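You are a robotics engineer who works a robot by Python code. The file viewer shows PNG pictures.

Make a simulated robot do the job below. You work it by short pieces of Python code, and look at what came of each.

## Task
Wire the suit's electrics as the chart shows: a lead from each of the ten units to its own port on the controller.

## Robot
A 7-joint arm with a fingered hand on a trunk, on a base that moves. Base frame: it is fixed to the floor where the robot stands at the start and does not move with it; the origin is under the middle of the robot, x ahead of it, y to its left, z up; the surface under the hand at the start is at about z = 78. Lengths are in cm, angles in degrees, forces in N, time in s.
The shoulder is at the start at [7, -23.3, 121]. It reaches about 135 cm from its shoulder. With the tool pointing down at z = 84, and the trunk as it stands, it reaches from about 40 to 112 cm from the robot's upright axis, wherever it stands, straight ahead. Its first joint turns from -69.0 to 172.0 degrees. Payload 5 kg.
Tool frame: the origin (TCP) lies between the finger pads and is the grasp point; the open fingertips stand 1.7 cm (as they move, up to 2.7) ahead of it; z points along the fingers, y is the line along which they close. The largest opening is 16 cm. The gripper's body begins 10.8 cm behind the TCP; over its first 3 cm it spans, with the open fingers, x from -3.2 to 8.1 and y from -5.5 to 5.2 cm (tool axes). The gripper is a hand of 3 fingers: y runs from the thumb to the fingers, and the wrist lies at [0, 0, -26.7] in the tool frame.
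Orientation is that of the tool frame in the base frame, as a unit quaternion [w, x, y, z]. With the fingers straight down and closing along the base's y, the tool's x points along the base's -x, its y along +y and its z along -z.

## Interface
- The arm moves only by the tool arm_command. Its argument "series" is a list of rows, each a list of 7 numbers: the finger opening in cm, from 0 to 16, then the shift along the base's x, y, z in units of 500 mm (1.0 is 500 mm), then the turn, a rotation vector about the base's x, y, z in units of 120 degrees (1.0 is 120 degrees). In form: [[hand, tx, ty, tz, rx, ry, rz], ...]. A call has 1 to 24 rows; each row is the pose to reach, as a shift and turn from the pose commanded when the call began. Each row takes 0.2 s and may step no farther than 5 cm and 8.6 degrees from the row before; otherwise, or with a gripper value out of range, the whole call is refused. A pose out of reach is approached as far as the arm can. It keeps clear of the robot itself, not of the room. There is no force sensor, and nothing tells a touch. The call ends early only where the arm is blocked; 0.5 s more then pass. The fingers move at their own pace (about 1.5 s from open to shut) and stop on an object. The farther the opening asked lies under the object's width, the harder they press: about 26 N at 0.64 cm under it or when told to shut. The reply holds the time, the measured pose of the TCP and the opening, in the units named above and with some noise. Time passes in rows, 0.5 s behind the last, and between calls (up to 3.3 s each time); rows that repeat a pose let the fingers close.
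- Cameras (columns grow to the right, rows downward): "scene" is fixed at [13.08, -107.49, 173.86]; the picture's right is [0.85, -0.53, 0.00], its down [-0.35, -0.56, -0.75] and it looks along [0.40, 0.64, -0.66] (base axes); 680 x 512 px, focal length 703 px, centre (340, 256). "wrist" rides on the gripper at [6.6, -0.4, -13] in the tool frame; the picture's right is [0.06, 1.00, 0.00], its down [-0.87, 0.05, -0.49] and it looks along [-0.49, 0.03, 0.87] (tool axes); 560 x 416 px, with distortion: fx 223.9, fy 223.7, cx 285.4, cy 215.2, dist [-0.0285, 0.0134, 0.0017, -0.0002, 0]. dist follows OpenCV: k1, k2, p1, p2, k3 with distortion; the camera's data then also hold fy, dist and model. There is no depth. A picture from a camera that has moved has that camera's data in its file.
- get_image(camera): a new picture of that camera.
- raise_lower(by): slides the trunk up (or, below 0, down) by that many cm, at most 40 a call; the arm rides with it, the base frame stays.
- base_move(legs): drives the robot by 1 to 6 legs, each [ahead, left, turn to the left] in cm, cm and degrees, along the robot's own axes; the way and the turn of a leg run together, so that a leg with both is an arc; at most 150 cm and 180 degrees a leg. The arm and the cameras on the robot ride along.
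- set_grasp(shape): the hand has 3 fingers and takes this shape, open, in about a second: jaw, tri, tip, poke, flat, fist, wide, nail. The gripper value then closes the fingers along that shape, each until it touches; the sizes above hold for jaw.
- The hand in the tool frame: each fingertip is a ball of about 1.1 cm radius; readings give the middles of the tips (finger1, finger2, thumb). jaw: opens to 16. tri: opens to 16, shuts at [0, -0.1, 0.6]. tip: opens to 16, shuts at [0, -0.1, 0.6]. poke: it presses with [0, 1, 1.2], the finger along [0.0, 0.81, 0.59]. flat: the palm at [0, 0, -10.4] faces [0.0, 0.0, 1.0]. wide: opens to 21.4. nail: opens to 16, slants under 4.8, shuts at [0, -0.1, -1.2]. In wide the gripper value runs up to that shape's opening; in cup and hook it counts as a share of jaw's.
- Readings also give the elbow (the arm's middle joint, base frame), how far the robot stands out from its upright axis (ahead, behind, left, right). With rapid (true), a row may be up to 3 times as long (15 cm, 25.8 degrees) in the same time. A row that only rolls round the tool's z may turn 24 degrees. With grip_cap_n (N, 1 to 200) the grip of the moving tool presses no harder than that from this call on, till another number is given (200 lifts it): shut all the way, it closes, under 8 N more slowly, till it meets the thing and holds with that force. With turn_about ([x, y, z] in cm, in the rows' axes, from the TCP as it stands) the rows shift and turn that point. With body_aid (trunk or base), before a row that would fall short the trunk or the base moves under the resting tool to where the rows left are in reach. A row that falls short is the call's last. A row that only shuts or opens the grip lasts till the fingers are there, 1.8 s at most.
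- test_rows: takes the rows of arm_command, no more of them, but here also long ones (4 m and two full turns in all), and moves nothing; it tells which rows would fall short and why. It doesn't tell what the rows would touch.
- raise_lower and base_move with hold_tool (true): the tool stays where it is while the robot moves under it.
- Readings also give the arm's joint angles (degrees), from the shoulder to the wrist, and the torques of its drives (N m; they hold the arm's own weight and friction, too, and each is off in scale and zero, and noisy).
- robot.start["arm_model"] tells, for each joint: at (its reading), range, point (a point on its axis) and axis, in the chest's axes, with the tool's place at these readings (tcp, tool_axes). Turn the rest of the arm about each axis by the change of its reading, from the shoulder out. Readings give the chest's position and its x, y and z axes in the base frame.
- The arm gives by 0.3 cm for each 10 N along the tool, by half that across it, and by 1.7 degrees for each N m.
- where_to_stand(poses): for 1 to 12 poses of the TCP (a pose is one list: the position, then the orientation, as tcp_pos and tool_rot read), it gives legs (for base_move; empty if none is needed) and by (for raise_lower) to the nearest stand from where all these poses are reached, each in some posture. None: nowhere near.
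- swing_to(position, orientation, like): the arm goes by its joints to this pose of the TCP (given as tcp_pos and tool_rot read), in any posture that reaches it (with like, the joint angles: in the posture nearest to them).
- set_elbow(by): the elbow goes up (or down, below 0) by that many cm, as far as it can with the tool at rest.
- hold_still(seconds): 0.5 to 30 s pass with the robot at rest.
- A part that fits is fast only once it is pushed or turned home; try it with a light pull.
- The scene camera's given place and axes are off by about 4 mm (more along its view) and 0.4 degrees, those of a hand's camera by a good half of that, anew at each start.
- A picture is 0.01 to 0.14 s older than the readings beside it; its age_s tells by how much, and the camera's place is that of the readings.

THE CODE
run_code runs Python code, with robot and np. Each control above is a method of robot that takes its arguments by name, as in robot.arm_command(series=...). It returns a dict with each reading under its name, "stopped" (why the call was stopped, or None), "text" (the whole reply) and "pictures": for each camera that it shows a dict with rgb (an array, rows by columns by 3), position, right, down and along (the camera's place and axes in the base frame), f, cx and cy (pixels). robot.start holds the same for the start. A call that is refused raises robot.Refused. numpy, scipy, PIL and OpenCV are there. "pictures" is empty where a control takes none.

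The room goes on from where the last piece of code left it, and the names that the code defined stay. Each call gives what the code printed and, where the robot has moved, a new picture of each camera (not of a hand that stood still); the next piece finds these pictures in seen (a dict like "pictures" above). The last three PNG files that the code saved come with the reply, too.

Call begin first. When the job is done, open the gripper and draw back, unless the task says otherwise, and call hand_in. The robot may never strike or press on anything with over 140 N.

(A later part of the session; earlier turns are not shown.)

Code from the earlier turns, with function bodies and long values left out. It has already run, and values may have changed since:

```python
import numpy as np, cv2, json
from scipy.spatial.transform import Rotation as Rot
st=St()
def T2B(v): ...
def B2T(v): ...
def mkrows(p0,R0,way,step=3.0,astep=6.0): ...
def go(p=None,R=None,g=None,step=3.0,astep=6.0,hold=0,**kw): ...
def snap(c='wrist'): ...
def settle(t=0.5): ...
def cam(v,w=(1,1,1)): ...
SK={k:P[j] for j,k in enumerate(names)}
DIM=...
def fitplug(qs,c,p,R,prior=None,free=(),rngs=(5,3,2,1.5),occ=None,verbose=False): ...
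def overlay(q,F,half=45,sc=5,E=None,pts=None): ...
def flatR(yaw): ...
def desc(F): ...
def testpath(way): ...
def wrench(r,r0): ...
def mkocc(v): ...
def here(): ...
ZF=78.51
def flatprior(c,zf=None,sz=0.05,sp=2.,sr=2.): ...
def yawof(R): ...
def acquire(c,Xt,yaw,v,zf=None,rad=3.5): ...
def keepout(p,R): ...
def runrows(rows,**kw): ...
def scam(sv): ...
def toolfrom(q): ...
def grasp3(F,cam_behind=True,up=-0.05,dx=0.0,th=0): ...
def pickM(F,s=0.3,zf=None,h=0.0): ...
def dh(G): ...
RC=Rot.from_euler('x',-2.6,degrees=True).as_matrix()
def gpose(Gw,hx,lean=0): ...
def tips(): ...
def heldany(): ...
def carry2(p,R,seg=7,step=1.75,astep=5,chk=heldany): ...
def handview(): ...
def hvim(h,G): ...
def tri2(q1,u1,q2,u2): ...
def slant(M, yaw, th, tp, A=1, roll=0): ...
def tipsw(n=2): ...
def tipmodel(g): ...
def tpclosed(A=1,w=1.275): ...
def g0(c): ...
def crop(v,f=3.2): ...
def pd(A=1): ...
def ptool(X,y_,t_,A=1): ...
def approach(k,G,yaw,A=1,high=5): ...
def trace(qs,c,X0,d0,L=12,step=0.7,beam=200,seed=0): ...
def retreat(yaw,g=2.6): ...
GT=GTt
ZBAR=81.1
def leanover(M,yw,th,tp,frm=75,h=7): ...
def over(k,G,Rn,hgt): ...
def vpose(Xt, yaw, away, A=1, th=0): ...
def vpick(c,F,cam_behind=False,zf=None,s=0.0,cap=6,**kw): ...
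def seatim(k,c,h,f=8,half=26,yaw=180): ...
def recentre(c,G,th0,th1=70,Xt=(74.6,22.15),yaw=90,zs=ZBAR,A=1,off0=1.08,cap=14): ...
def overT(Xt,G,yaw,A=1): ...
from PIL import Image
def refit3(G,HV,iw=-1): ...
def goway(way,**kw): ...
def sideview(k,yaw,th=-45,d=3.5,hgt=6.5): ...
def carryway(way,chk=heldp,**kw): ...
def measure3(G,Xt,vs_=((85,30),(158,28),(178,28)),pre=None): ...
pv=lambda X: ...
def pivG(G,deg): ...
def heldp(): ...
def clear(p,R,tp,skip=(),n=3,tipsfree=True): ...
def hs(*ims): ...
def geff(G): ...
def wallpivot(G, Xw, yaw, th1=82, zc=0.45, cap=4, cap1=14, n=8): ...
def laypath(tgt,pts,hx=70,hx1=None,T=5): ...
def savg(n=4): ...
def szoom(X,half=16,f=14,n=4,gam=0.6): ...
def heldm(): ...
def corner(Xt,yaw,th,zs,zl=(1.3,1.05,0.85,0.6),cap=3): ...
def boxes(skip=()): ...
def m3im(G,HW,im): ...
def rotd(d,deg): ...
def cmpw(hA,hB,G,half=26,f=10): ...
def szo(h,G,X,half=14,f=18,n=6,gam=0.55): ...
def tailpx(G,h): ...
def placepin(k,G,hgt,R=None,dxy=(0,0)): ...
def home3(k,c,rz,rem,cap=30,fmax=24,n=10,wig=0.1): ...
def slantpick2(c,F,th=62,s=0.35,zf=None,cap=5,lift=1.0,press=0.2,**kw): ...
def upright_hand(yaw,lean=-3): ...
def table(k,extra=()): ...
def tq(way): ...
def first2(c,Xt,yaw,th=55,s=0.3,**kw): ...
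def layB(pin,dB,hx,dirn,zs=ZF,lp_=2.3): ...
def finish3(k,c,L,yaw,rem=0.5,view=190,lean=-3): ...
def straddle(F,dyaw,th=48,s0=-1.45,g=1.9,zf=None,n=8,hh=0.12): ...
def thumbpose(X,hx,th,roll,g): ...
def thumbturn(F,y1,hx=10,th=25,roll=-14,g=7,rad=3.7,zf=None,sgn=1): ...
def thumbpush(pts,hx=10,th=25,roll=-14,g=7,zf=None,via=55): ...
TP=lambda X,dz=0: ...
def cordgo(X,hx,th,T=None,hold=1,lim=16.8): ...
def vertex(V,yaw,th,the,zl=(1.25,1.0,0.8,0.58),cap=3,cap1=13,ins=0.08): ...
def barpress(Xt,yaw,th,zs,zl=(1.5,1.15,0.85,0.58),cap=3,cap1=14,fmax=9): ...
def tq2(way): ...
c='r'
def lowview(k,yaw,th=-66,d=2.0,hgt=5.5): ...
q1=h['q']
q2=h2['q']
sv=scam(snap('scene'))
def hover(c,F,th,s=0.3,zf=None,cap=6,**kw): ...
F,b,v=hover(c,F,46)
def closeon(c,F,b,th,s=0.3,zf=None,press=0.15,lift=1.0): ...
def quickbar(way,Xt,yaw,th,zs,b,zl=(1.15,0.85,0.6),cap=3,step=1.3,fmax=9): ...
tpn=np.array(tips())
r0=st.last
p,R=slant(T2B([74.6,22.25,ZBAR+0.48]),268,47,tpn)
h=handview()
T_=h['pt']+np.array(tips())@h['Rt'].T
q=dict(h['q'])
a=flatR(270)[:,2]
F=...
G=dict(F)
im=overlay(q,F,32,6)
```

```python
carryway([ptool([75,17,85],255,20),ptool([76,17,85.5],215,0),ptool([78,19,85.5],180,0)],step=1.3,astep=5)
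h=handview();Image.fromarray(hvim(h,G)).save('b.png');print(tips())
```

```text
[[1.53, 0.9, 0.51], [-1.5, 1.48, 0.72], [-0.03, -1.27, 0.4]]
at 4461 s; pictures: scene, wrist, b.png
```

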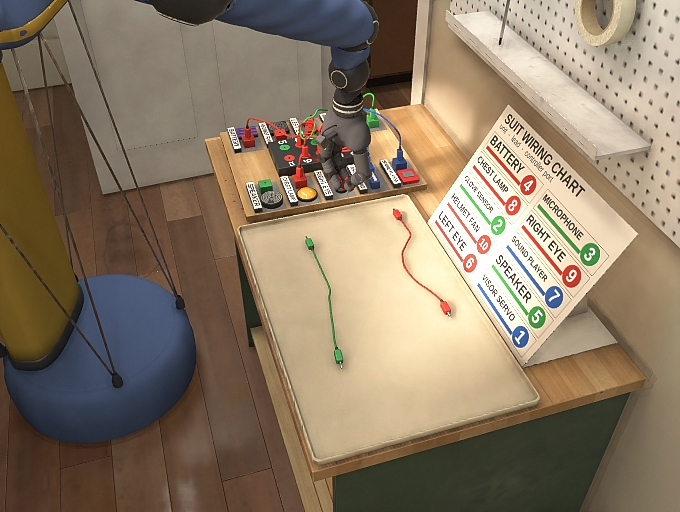

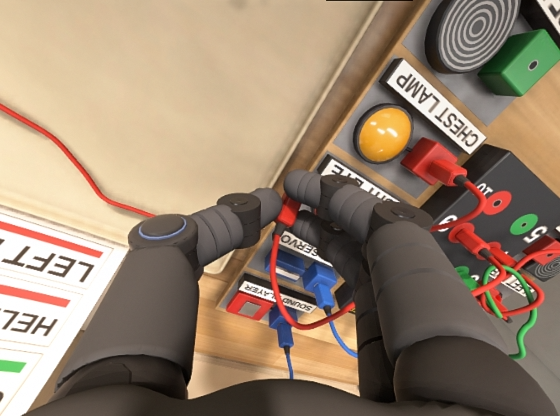

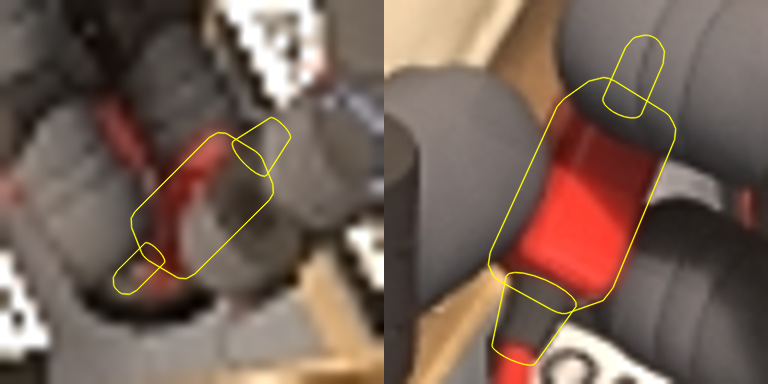

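```python
G3,im=wallpivot(G,(75.55,22.1,81.1),180,th1=86,cap=5,cap1=15);Image.fromarray(im).save('a.png');print(geff(G3))
```

```text
[(0.39, 'f1tip', 'bar74'), (1.87, 'thtip', 'rimL'), (1.99, 'f2tip', 'bar74')] [(1.11, 'f1tip', 'bar74'), (1.16, 'f2tip', 'bar74'), (1.26, 'thtip', 'bar74')]
[0.5 0.4 0.7] [[1.49, 1.08, 0.46], [-1.43, 1.42, 0.75], [0.03, -1.39, 0.43]] 3.18
[[1.49, 0.79, 0.38], [-1.43, 1.42, 0.75], [0.01, -1.19, 0.33]] 3.01
th_eff 86 yaw 7 s 0.42 off 0.03
at 4469 s; pictures: scene, wrist, a.png
```

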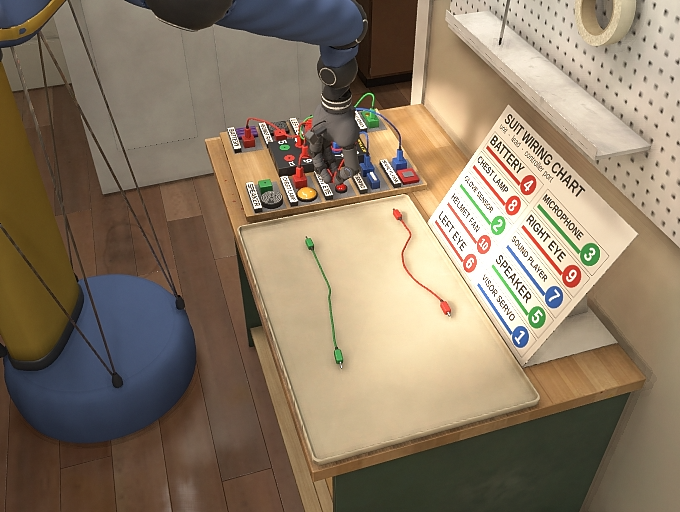

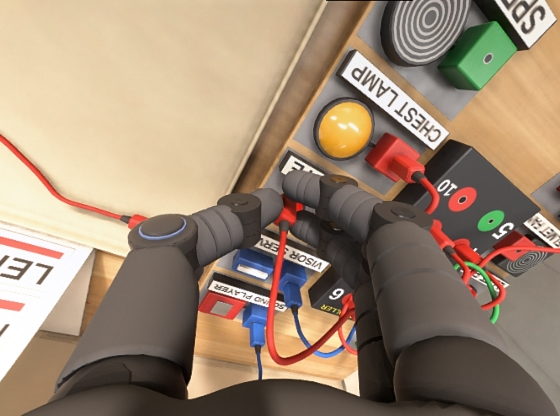

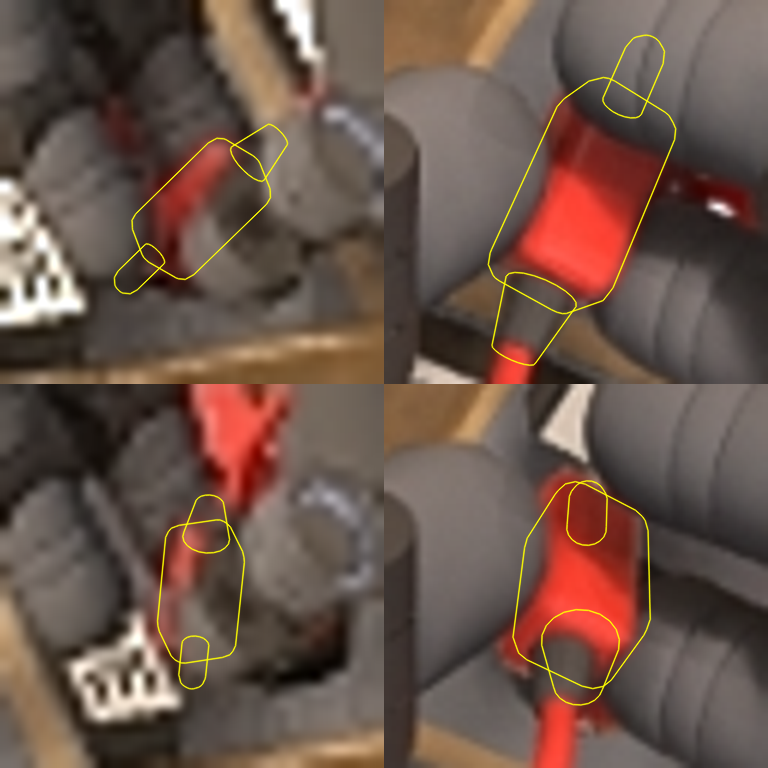

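```python
G=pivG(G3,7)
vs_=((195,26),(225,26),(255,26));spot=[74,13.8,82.9]
for y_,aw in vs_:
    p,R=vpose(spot,y_,aw);print(y_,clear(p,R,tips()),testpath([(p,R)]))
carryway([ptool([75,17,85],195,0)])
G,HW,im=measure3(G,spot,vs_=vs_);print(geff(G));Image.fromarray(m3im(G,HW,im)).save('a.png')
```

```text
195 [(2.23, 'f2tip', 'rimL'), (2.41, 'f2j', 'rimL'), (2.56, 'f2mid', 'rimL')] True
225 [(2.74, 'f2tip', 'rimL'), (3.27, 'f2j', 'rimL'), (3.42, 'f2mid', 'rimL')] True
255 [(3.46, 'f2tip', 'rimL'), (4.08, 'thj', 'rimL'), (4.18, 'thtip', 'rimL')] True
[[1.49, 0.63, 0.42], [-1.53, 1.54, 0.68], [-0.04, -1.14, 0.44]]
[[1.49, 0.63, 0.42], [-1.53, 1.54, 0.68], [-0.04, -1.14, 0.44]]
[[1.49, 0.63, 0.42], [-1.53, 1.54, 0.68], [-0.04, -1.14, 0.44]]
c [-0.71  0.22  0.96] ax [0.29 0.02 0.96] phi 17 x [ 0.48 -0.87 -0.12] tip [-0.13  0.26  2.9 ] n [45, 34, 35, 26] mad 0.12
c [-0.69  0.22  0.95] ax [0.3  0.02 0.95] phi 17 x [ 0.47 -0.87 -0.13] tip [-0.08  0.27  2.88] n [44, 33, 35, 25] mad 0.12
pin offsets [(np.float64(0.11), 94), (np.float64(-0.04), 104), (np.float64(-0.06), 118)]
pinfix c [-0.81  0.22  0.99] ax [0.27 0.02 0.96] phi 16 x [ 0.48 -0.87 -0.12] tip [-0.26  0.27  2.94] n [44, 33, 35, 25] mad 0.12
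th_eff 76 yaw -2 s 0.40 off -0.11
at 4476 s; pictures: scene, wrist, a.png
```

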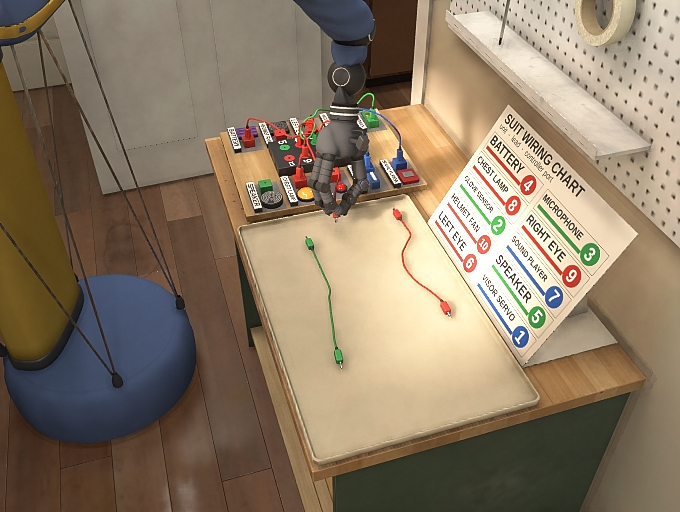

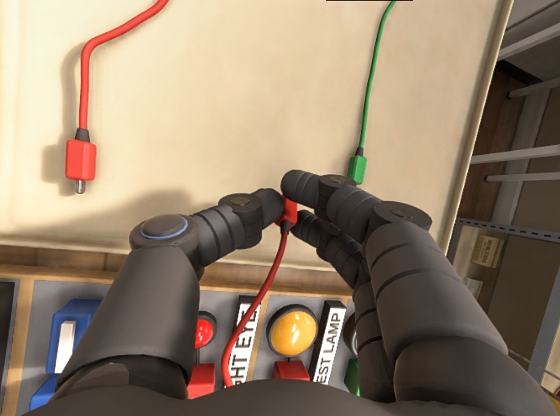

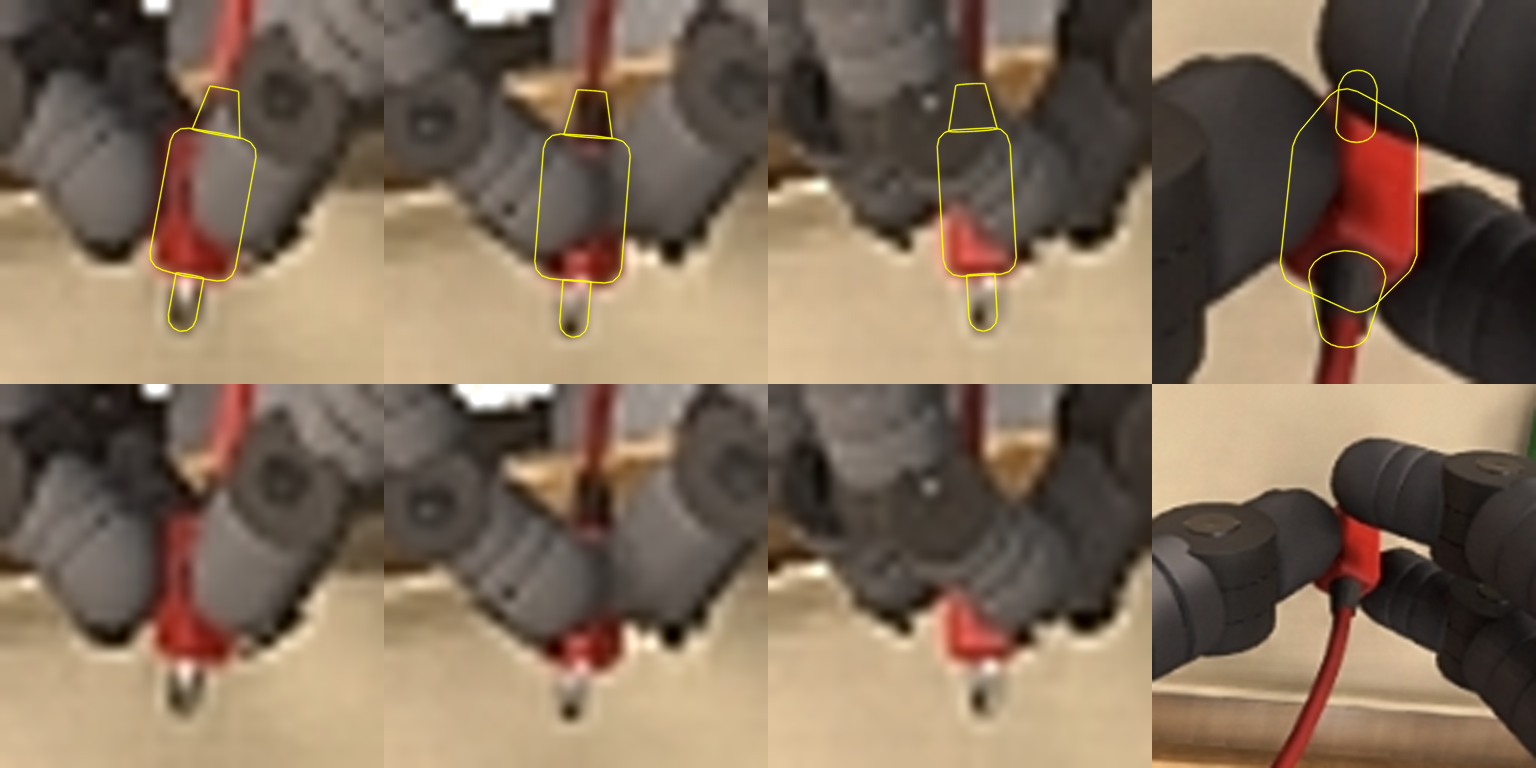

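```python
X,e=tri2(q2,(274,239.5),sv,(327.5,164.3));print(B2T(X).round(1),e)
Pc2=trace([q2,q1],'r',X,T2B([0.3,0.8,0.4]),L=7,beam=200);print(np.round([B2T(p_) for p_ in Pc2[::2]],1))
G1=refit3(G,HW);Gm=dict(G1);Gm['p']=(G1['p']+G['p'])/2;Gm['R']=Rot.from_matrix([G1['R'],G['R']]).mean().as_matrix();print(dh(Gm),geff(Gm))
tp=np.array(tips())
for yw in (150,170,190,210,230,250,270):
    Rn=ptool([0,0,0],yw,0)[1];p,R=over('reye',Gm,Rn,-1.0)
    print(yw,clear(p,R,tp,n=4),testpath([(p+[0,0,3],R)]))
```

```text
[75.9 26.2 85.9] 0.34775601318698035
[[76.1 26.3 86.1]
 [76.6 27.4 86.8]
 [76.9 28.5 87.5]
 [77.1 29.6 88.4]
 [77.4 30.6 89.3]
 [77.7 31.5 90.3]]
c [-0.73  0.22  0.96] ax [0.28 0.02 0.96] phi 16 x [ 0.47 -0.87 -0.12] tip [-0.15  0.25  2.91] n [44, 34, 35, 25] mad 0.11
c [-0.77  0.22  0.97] ax [0.28 0.02 0.96] phi 16 x [ 0.48 -0.87 -0.12] tip [-0.21  0.26  2.92] n [44, 34, 35, 25] mad 0.11 th_eff 75 yaw -2 s 0.40 off -0.08
150 [(0.52, 'f1tip', 'blk_reye'), (0.53, 'thtip', 'blk_reye'), (0.66, 'f2tip', 'blk_reye'), (1.09, 'f1tip', 'bar74')] True
170 [(0.54, 'f1tip', 'blk_reye'), (0.57, 'thtip', 'blk_reye'), (0.68, 'f2tip', 'blk_reye'), (1.09, 'f1tip', 'bar74')] True
190 [(0.38, 'f1tip', 'blk_reye'), (0.58, 'thtip', 'blk_reye'), (0.68, 'f2tip', 'blk_reye'), (1.09, 'f1tip', 'bar74')] True
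210 [(0.26, 'f1tip', 'blk_reye'), (0.55, 'thtip', 'blk_reye'), (0.66, 'f2tip', 'blk_reye'), (1.17, 'f1tip', 'bar74')] True
230 [(0.45, 'f1tip', 'blk_reye'), (0.53, 'thtip', 'blk_reye'), (0.66, 'f2tip', 'blk_reye'), (1.45, 'f1tip', 'bar74')] True
250 [(0.55, 'thtip', 'blk_reye'), (0.56, 'f1tip', 'blk_reye'), (0.67, 'f2tip', 'blk_reye'), (1.76, 'f2tip', 'bar74')] True
270 [(0.48, 'f1tip', 'blk_reye'), (0.58, 'thtip', 'blk_reye'), (0.68, 'f2tip', 'blk_reye'), (1.75, 'f2tip', 'bar74')] True
at 4476 s; pictures: scene, wrist
```

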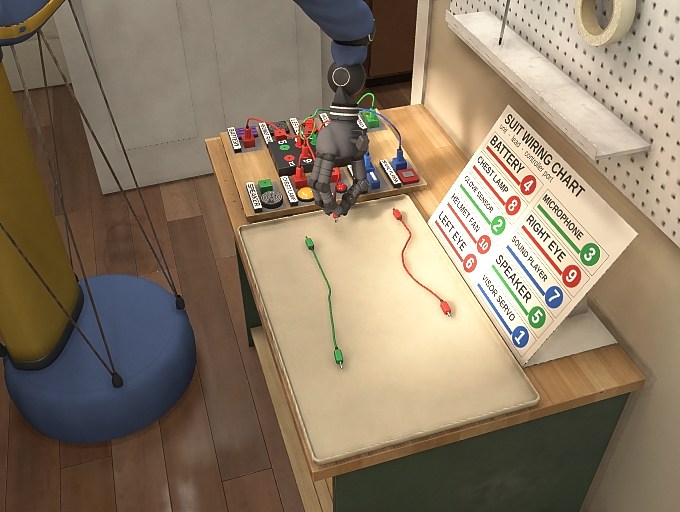

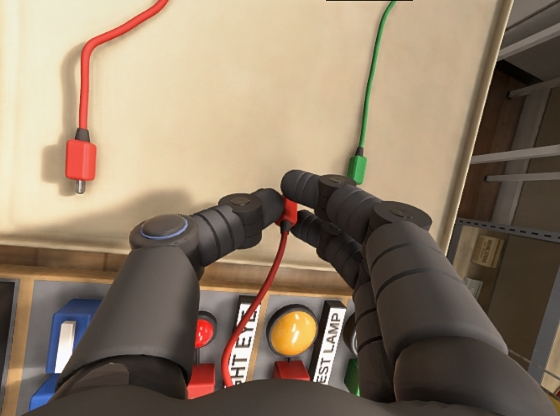

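```python
G=Gm
carryway([overT([77,17,82.8],G,225),overT([79.3,22,83.2],G,205),overT([79.5,26,83.2],G,203),overT([78.2,28.3,83.1],G,203)],step=1.1,astep=4)
h=approach('reye',G,203,high=0.9)
Image.fromarray(np.vstack([cmpw(HW[-1],h,G,28,9),szo(h,G,SK['reye']+[0,0,1.5],n=8)])).save('a.png')
```

```text
off [ 0.06 -0.1   0.76] ax [ 0.  0. -1.] [[1.52, 0.78, 0.58], [-1.51, 1.39, 0.67], [0.03, -1.2, 0.35]]
off [-0.08  0.03  0.43] ax [ 0.  0. -1.] [[1.52, 0.78, 0.58], [-1.51, 1.39, 0.67], [0.03, -1.2, 0.35]]
at 4488 s; pictures: scene, wrist, a.png
```

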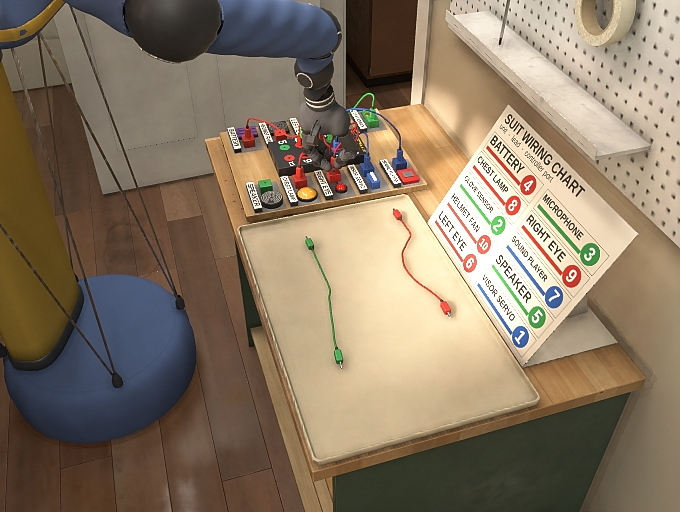

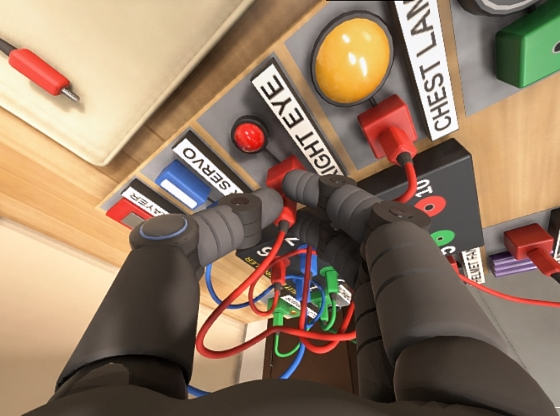

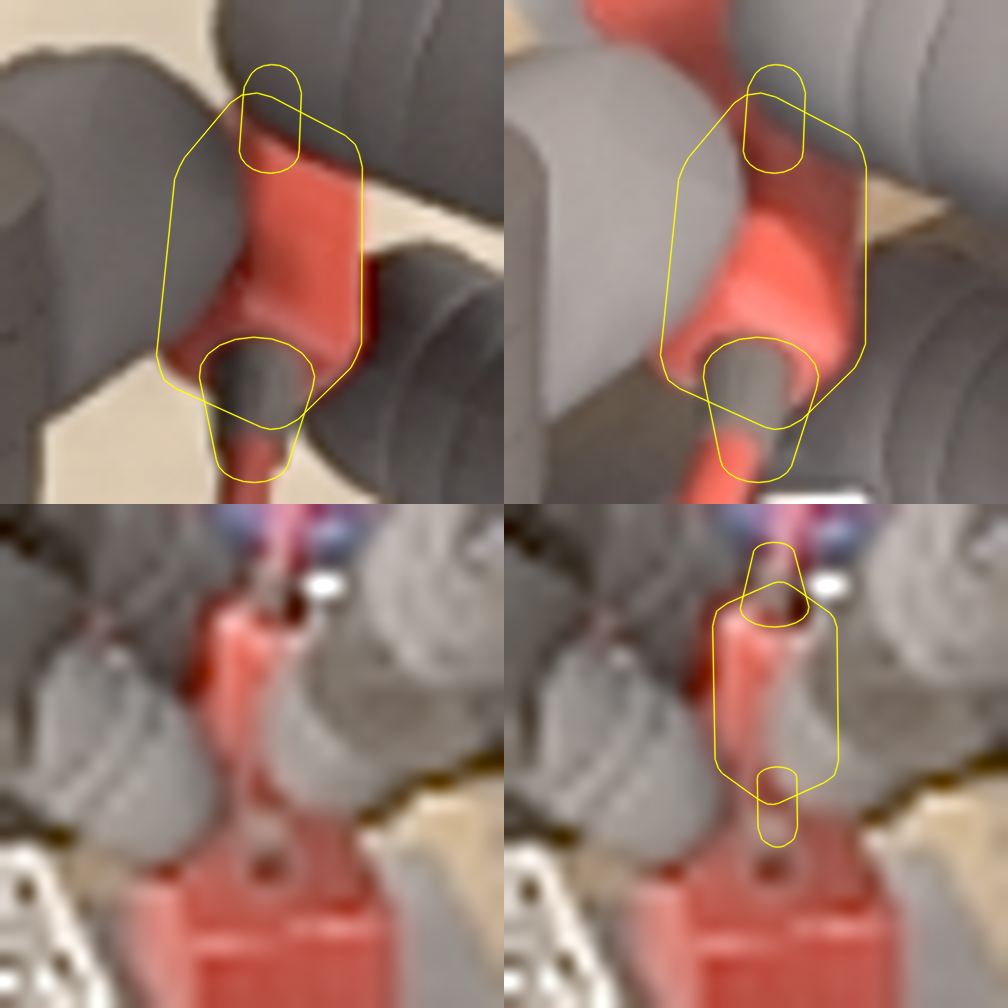

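```python
G=dict(G);G['p']=G['p']+[0.02,-0.09,0];G=pivG(G,1)
L,z0=push2('reye',G,0.6,fmax=8,step=0.2)
Image.fromarray(np.vstack([cmpw(h,L[-1],G,28,9),szo(L[-1],G,SK['reye']+[0,0,1.5],n=6)])).save('a.png')
```

```text
cmd 0.15 depth 0.11 xy [0.04 0.  ] F [-0.  -1.3  2.2] pd 3.03
cmd 0.35 depth 0.27 xy [0.06 0.06] F [ 0.  -0.6  4.2] pd 2.83
cmd 0.55 depth 0.40 xy [0.13 0.03] F [-0.2 -0.8  4.3] pd 2.83
cmd 0.75 depth 0.54 xy [ 0.09 -0.04] F [2.  0.5 3.8] pd 2.83
at 4493 s; pictures: scene, wrist, a.png
```

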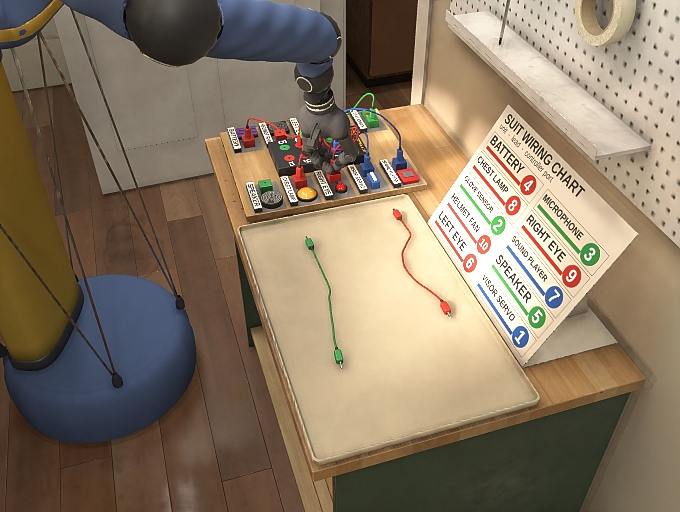

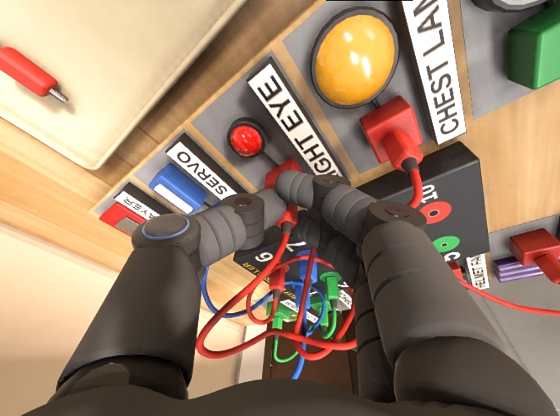

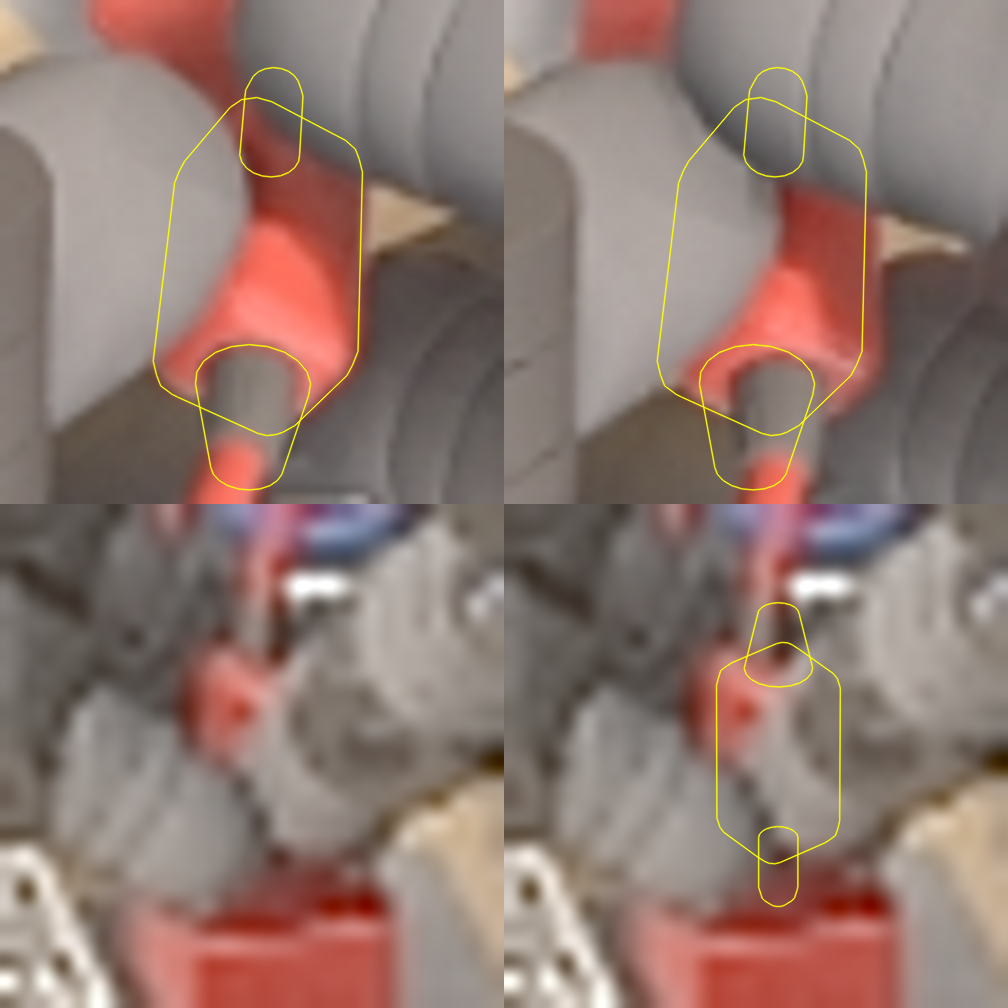

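```python
rz=L[0]['v']['read'];upright_hand(203,-3);print(wrench(settle(),rz).round(1),tips())
h,im=home3('reye',c,rz,0.6);Image.fromarray(im).save('b.png')
retreat(235,g=g0(c)+1.3);go(st.p+[0,0,1.5])
h=sideview('reye',245,th=-42,d=3,hgt=7.5);Image.fromarray(seatim('reye',c,h)).save('a.png')
```

```text
lean -14 -> -3
[ 1.5 -1.3  4.2] [[1.57, 0.48, 0.42], [-1.47, 1.52, 0.7], [0.01, -1.01, 0.35]]
[[1.59, 0.15, 0.2], [-1.47, 1.52, 0.7], [0.03, -0.92, 0.36]] 2.88 grip F [ 1. -0.  4.]
0.3/0.27/8N(2,1)pd2.92 0.6/0.49/4N(2,-1)pd2.92 0.9/0.51/10N(2,-0)pd2.92 1.2/0.83/16N(-0,-1)pd2.90 1.5/0.87/18N(2,-3)pd2.90 1.8/0.99/21N(1,-3)pd2.90 2.1/1.01/29N(-1,-5)pd2.75
gap 0.07 roll 25 n [48] mad 0.19 sc 27
at 4521 s; pictures: scene, wrist, b.png, a.png
```

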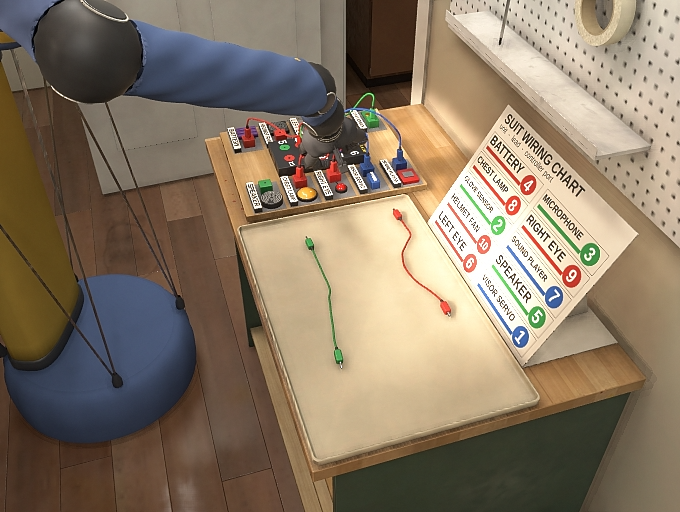

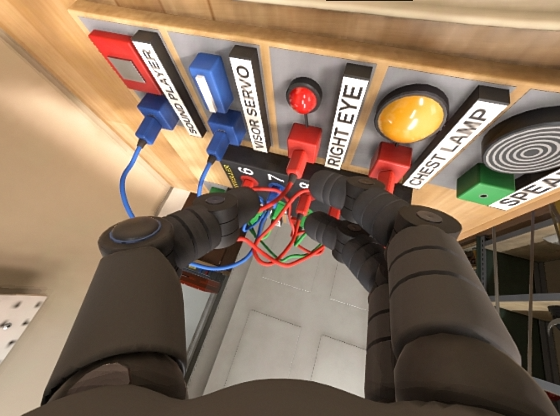

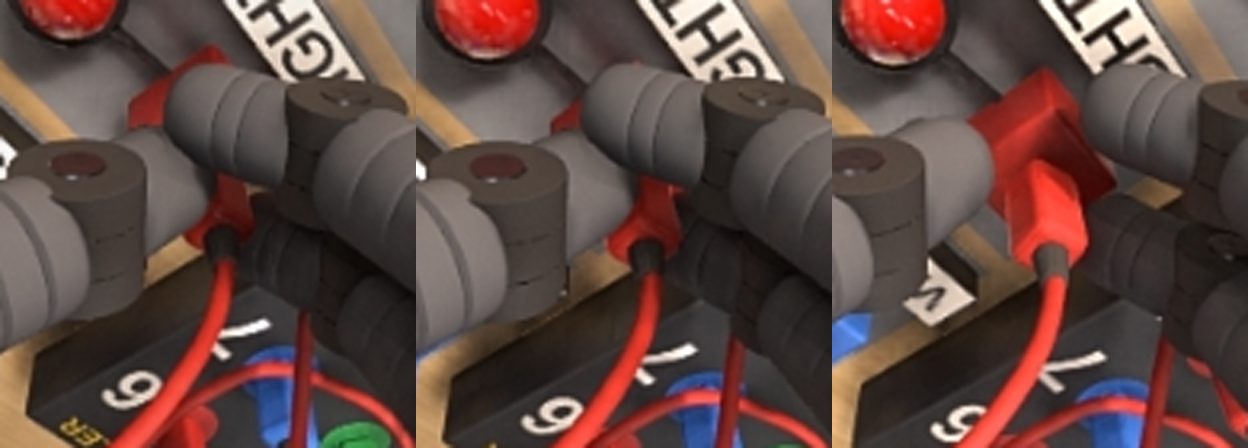

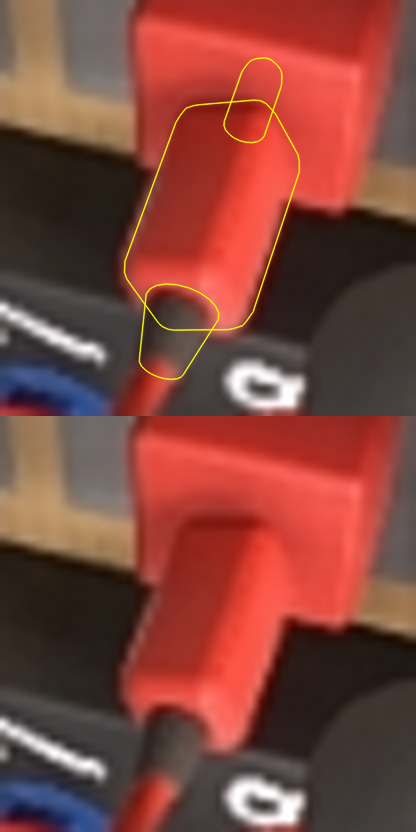

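```python
goway([(st.p+T2B([-1,-4,4]),st.R),ptool([68,22,98],215,-10),gpose(T2B([68,34,99]),180)],hold=1);ha=handview()
Image.fromarray(cv2.resize(ha['q']['rgb'],None,fx=2,fy=2,interpolation=cv2.INTER_CUBIC)).save('a.png')
goway([gpose(T2B([76,40,101]),180)],hold=1);hb=handview()
Image.fromarray(cv2.resize(hb['q']['rgb'],None,fx=2,fy=2,interpolation=cv2.INTER_CUBIC)).save('b.png')
goway([gpose(T2B([70,20,102]),150),gpose(T2B([80,4,95]),110)],hold=1)
sv=scam(snap('scene'));sv['rgb']=savg(6).astype(np.uint8);Image.fromarray(cv2.resize(sv['rgb'][80:240,200:400],None,fx=6,fy=6,interpolation=cv2.INTER_CUBIC)).save('c.png')
```

```text
at 4533 s; pictures: scene, wrist, a.png, b.png, c.png
```

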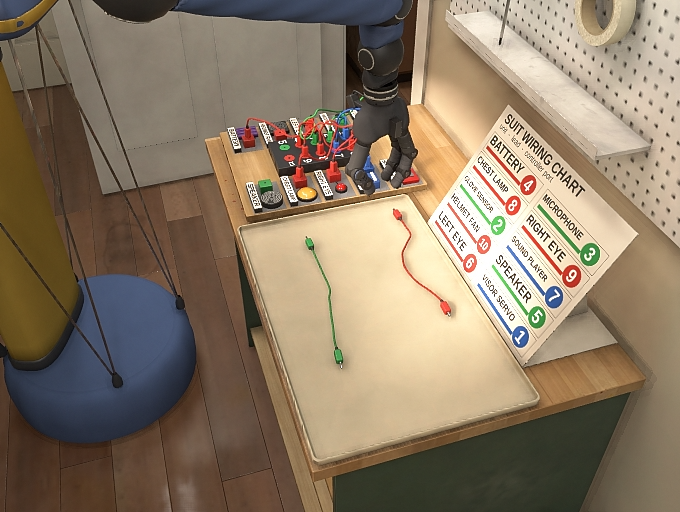

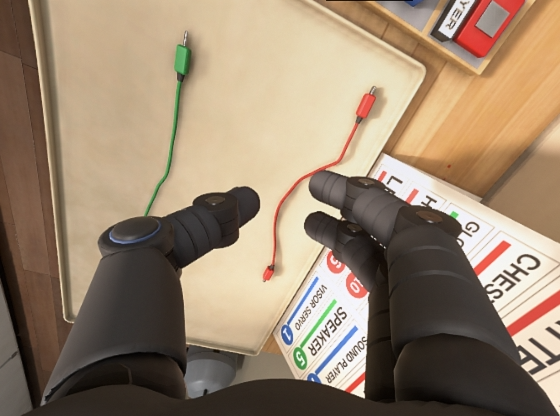

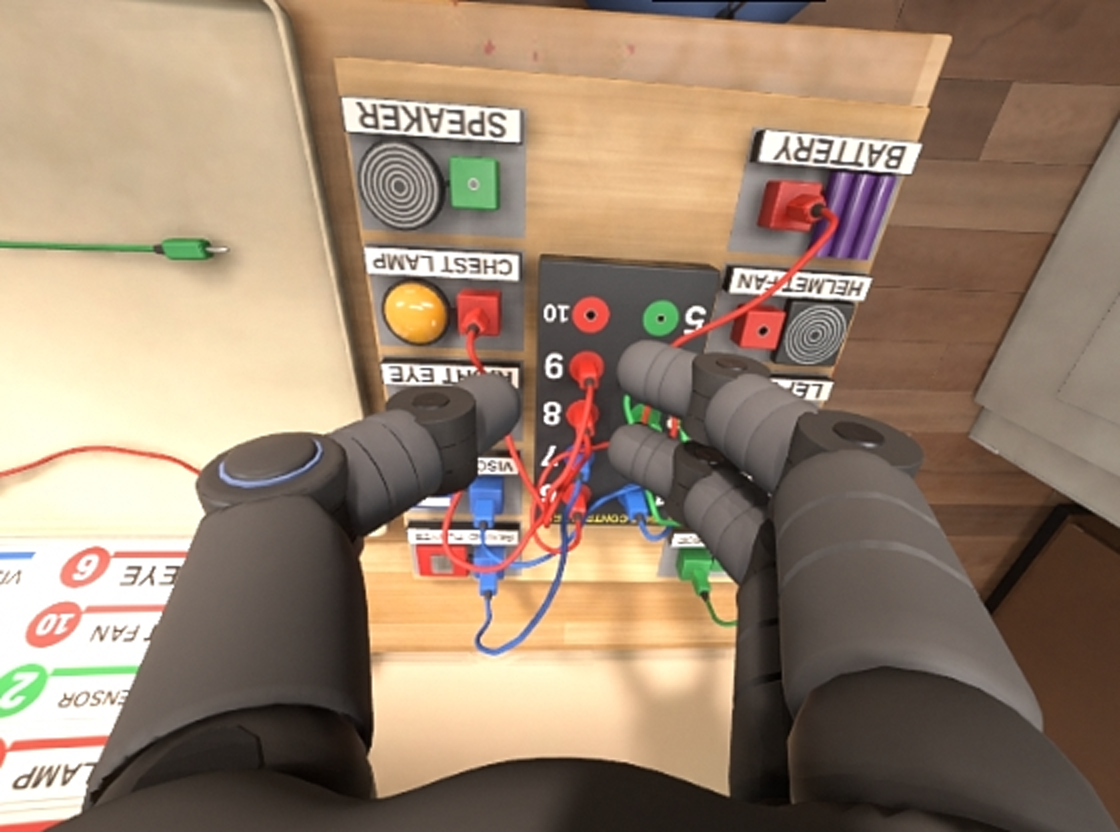

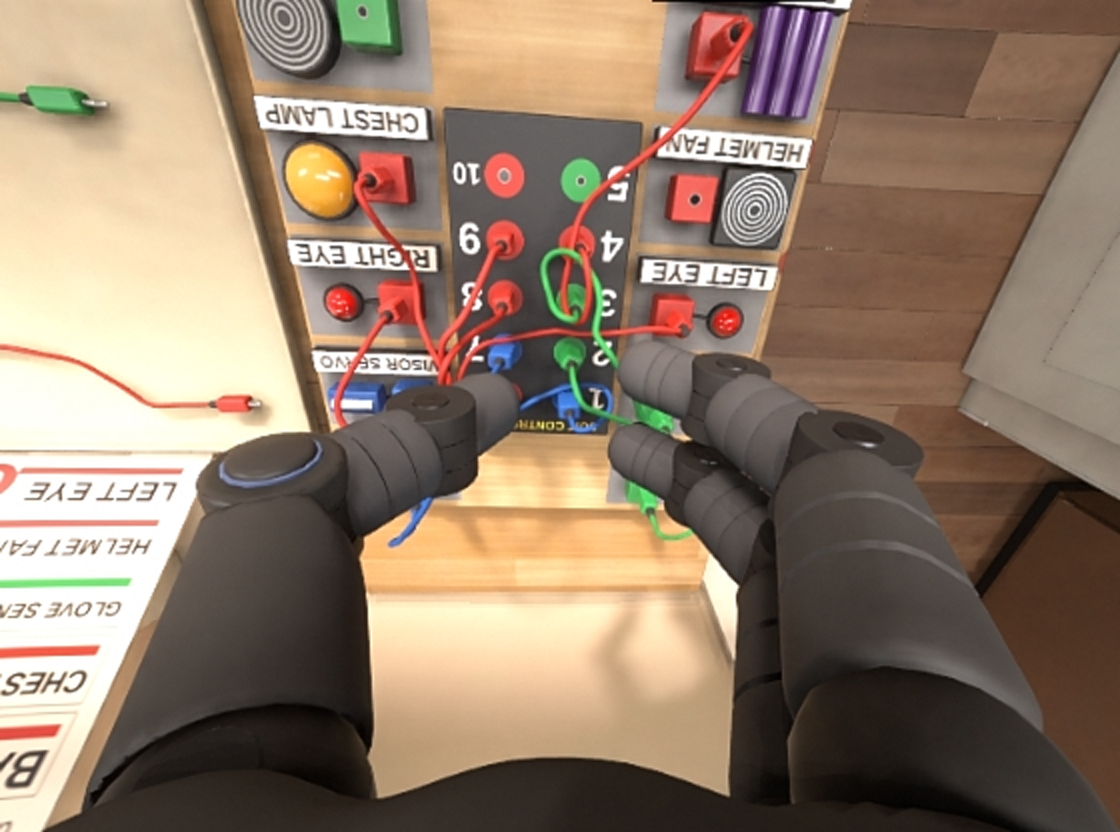

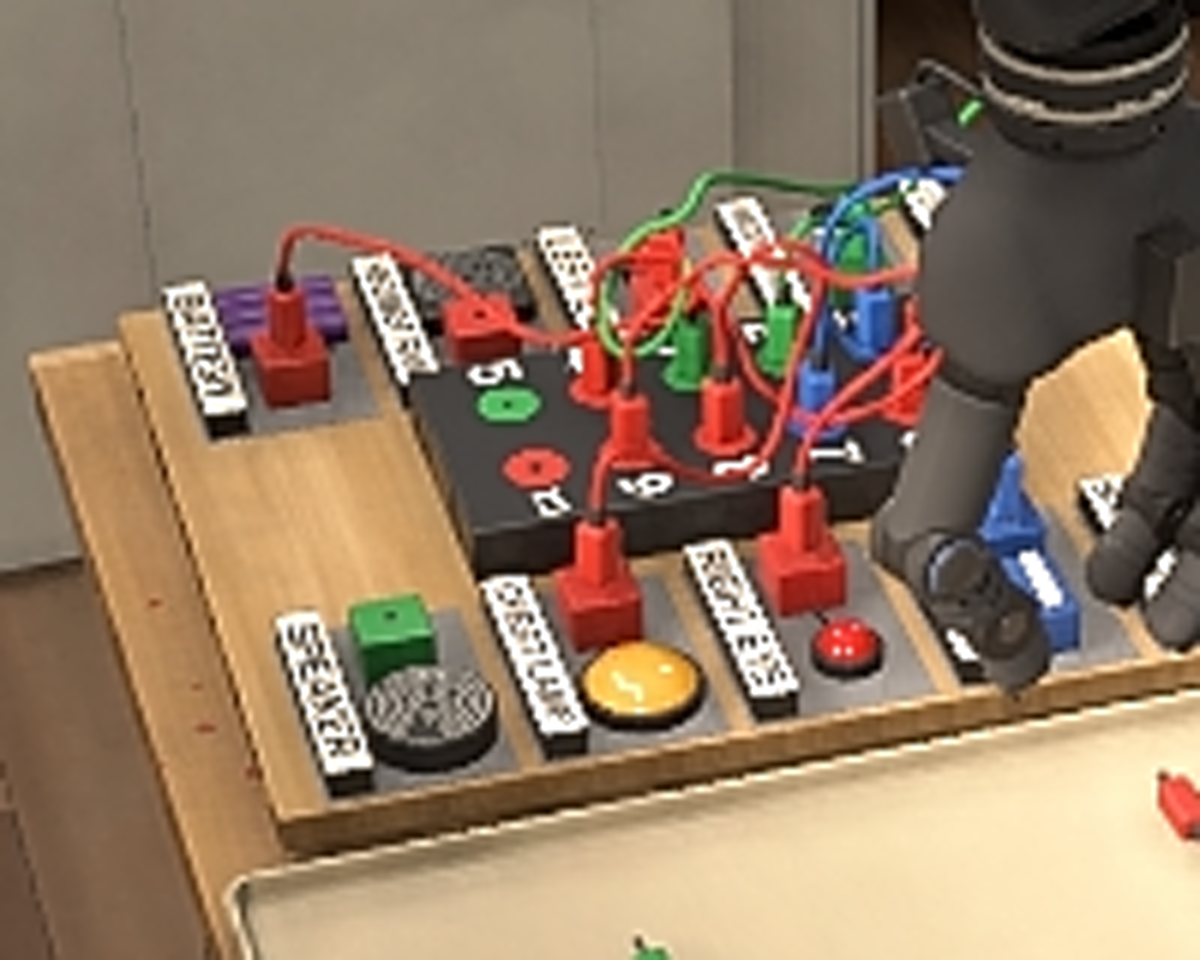

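```python
c='r';yaw=93;Xt=[87.5,12.9]
p,R=gpose(T2B([Xt[0]-1,Xt[1]-5,87]),yaw);goway([(p+[0,0,4],R),(p,R)],g=2.2,hold=1);v=here();F=acquire(c,np.array(Xt,float),yaw,v)
tp=tipmodel(1.6)
for th in (45,48,51):
    p,R=slant(pickM(F,0.3),yawof(F['R']),th,tp);print(th,clear(p,R,tp),keepout(p,R))
```

```text
c [87.479 12.954 79.153] yaw 93.5 pitch 0.5 roll -0.1 n [122] mad 0.06
45 [(-0.02, 'f2tip', 'rimF'), (0.08, 'f2j', 'rimF'), (0.23, 'f2mid', 'rimF')] None
48 [(-0.05, 'f2tip', 'rimF'), (0.03, 'f2j', 'rimF'), (0.18, 'f2mid', 'rimF')] None
51 [(-0.08, 'f2tip', 'rimF'), (-0.02, 'f2j', 'rimF'), (0.13, 'f2mid', 'rimF')] None
at 4536 s; pictures: scene, wrist
```

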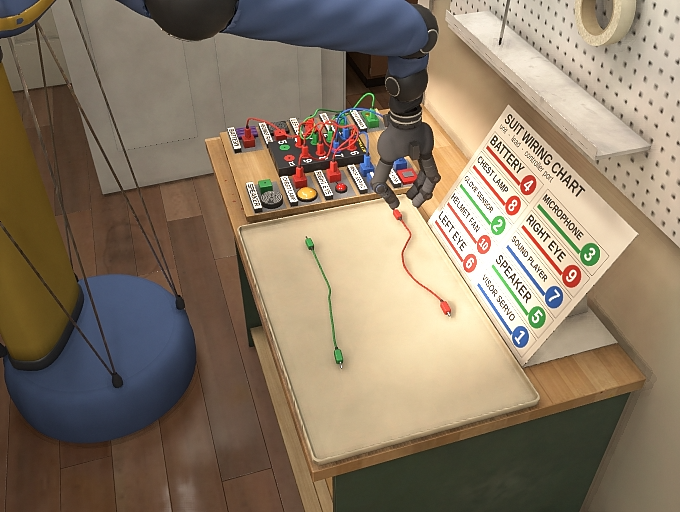

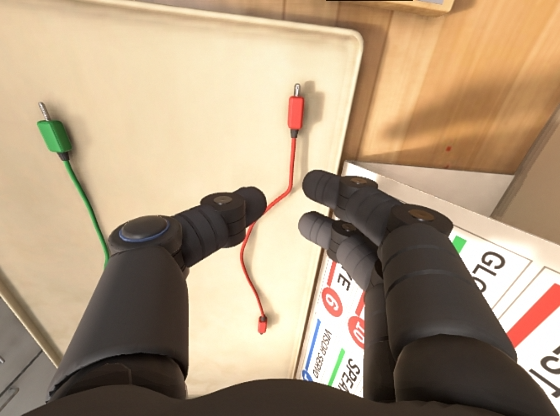

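```python
pg,Rg=grasp3(F,False,up=0.15);print(clear(pg,Rg,tipmodel(2.5)),keepout(pg,Rg),np.degrees(Rot.from_matrix(Rg@st.R.T).magnitude()),testpath([(pg,Rg)]))
```

```text
[(-0.99, 'f2tip', 'rimF'), (-0.94, 'f1tip', 'rimF'), (-0.93, 'f2j', 'rimF')] None 2.6554662746365514 True
at 4536 s; pictures: scene, wrist
```

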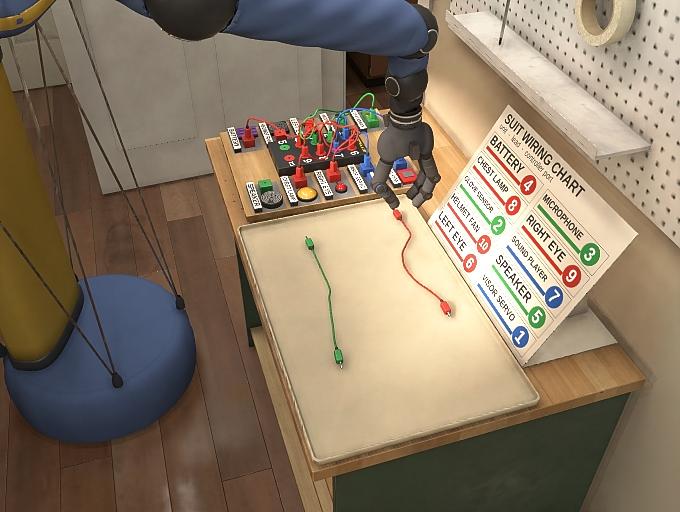

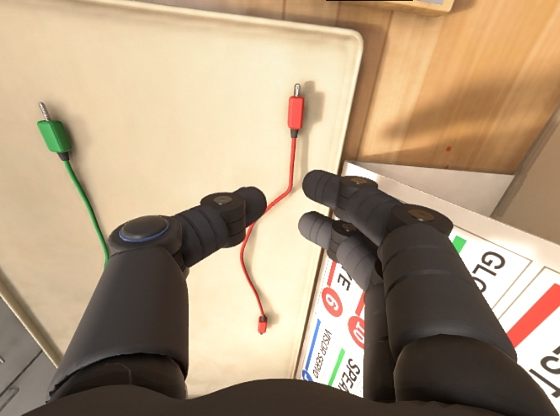

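```python
p,R=gpose(pickM(F,0.0),yawof(F['R']));cl=clear(p-[0,0,0.15],R,tipmodel(1.9));print(cl,GT,RC.round(2))
assert cl[0][0]>-0.05
G,L=vpick(c,F,s=0.0,cap=6)
p,R=gpose(T2B([78,8,ZF+1.1+0.8]),90);carry2(p,R,chk=heldany,step=1.2)
go(p-[0,0,0.75],step=0.4);go(g=1.9,hold=3);go(st.p+[0,0,4],step=1.3);Image.fromarray(hs(*[crop(v) for v in L])).save('a.png')
```

```text
[(-0.13, 'f2tip', 'rimF'), (0.05, 'f1tip', 'rimF'), (0.17, 'f2j', 'rimF')] [ 0.   -0.09  0.57] [[ 1.   -0.    0.  ]
 [ 0.    1.    0.05]
 [-0.   -0.05  1.  ]]
Traceback (most recent call last):
  File "code548", line 2, in <module>
    assert cl[0][0]>-0.05
           ^^^^^^^^^^^^^^
AssertionError
at 4536 s; pictures: none, as the robot has not moved
```

```python
tp=tipmodel(1.55);leanover(pickM(F,0.3),yawof(F['R']),46,tp);r0=settle()
F,b,v=hover(c,F,46);print(wrench(st.last,r0).round(1));Image.fromarray(crop(v)).save('a.png')
```

```text
c [87.542 12.785 79.128] yaw 93.5 pitch 0.3 roll -1.6 n [97] mad 0.05
bias [ 0.04 -0.09  0.  ] lat 0.00 along 0.08 up 1.98 rot [-0.1 -0.1  0. ] [[1.51, 1.77, 0.61], [-1.5, 1.87, 0.54], [-0.02, -1.92, 0.53]]
c [87.554 12.722 79.133] yaw 93.4 pitch -0.2 roll -1.1 n [103] mad 0.07
bias [ 0.18 -0.1   0.02] lat -0.13 along 0.04 up 0.82 rot [-0.1 -0.  -0.1] [[1.51, 1.77, 0.61], [-1.5, 1.87, 0.54], [-0.02, -1.92, 0.53]]
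c [87.521 12.802 79.127] yaw 93.3 pitch -0.8 roll -1.3 n [111] mad 0.11
bias [ 0.16 -0.09  0.11] lat -0.01 along -0.07 up 0.56 rot [-0.1 -0.  -0. ] [[1.51, 1.77, 0.61], [-1.5, 1.87, 0.54], [-0.02, -1.92, 0.53]]
[-1.2 -0.7  2.4]
at 4546 s; pictures: scene, wrist, a.png
```

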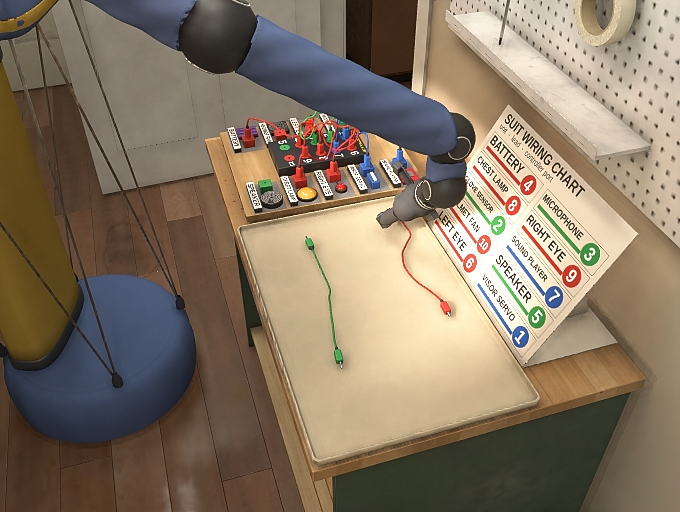

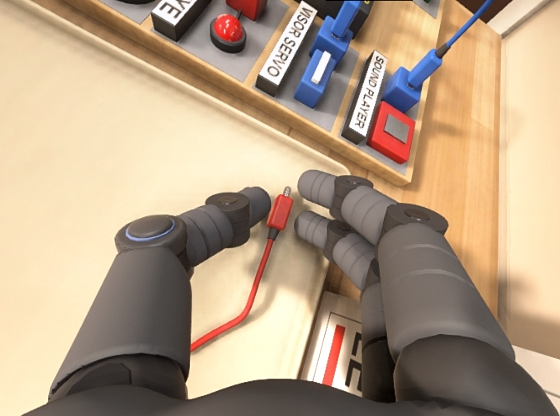

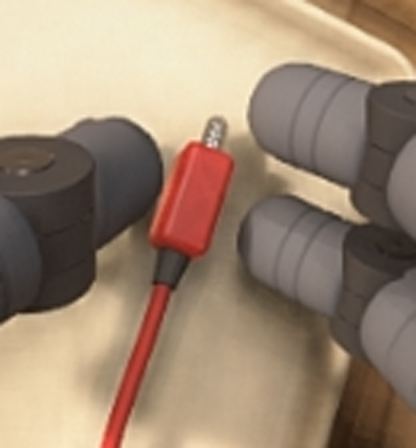

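```python
G,im0=closeon(c,F,b,46);assert pd()>3.0
carryway([ptool([84,13.5,82.6],92,46)],step=1.3)
G,im=recentre(c,G,46,68);print(geff(G));Image.fromarray(im).save('a.png');Image.fromarray(im0).save('b.png')
```

```text
F [ 0.5 -0.1  6.2] h [2.83 1.16 1.3 ] [[1.48, 1.05, 0.49], [-1.5, 1.6, 0.61], [0.07, -1.13, 0.21]] 3.17
[[1.45, 1.2, 0.61], [-1.56, 1.55, 0.51], [-0.02, -1.38, 0.49]] 3.31 th_eff 47 yaw -4 s 0.29 off -0.45
F [3.2 1.1 1.6] tips h [2.93 0.74 0.85] 3.29
c [74.682 22.587 81.738] yaw 94.8 pitch 2.8 roll 0.0 n [33] mad 0.18
c [-0.71  0.24  0.89] ax [0.41 0.11 0.9 ] phi 25 x [ 0.44 -0.9  -0.09] tip [0.12 0.47 2.72] n [33] mad 0.18
[[1.5, 0.83, 0.39], [-1.5, 1.53, 0.71], [-0.04, -1.23, 0.36]] 3.14
th_eff 65 yaw 0 s 0.35 off -0.06
at 4565 s; pictures: scene, wrist, a.png, b.png
```

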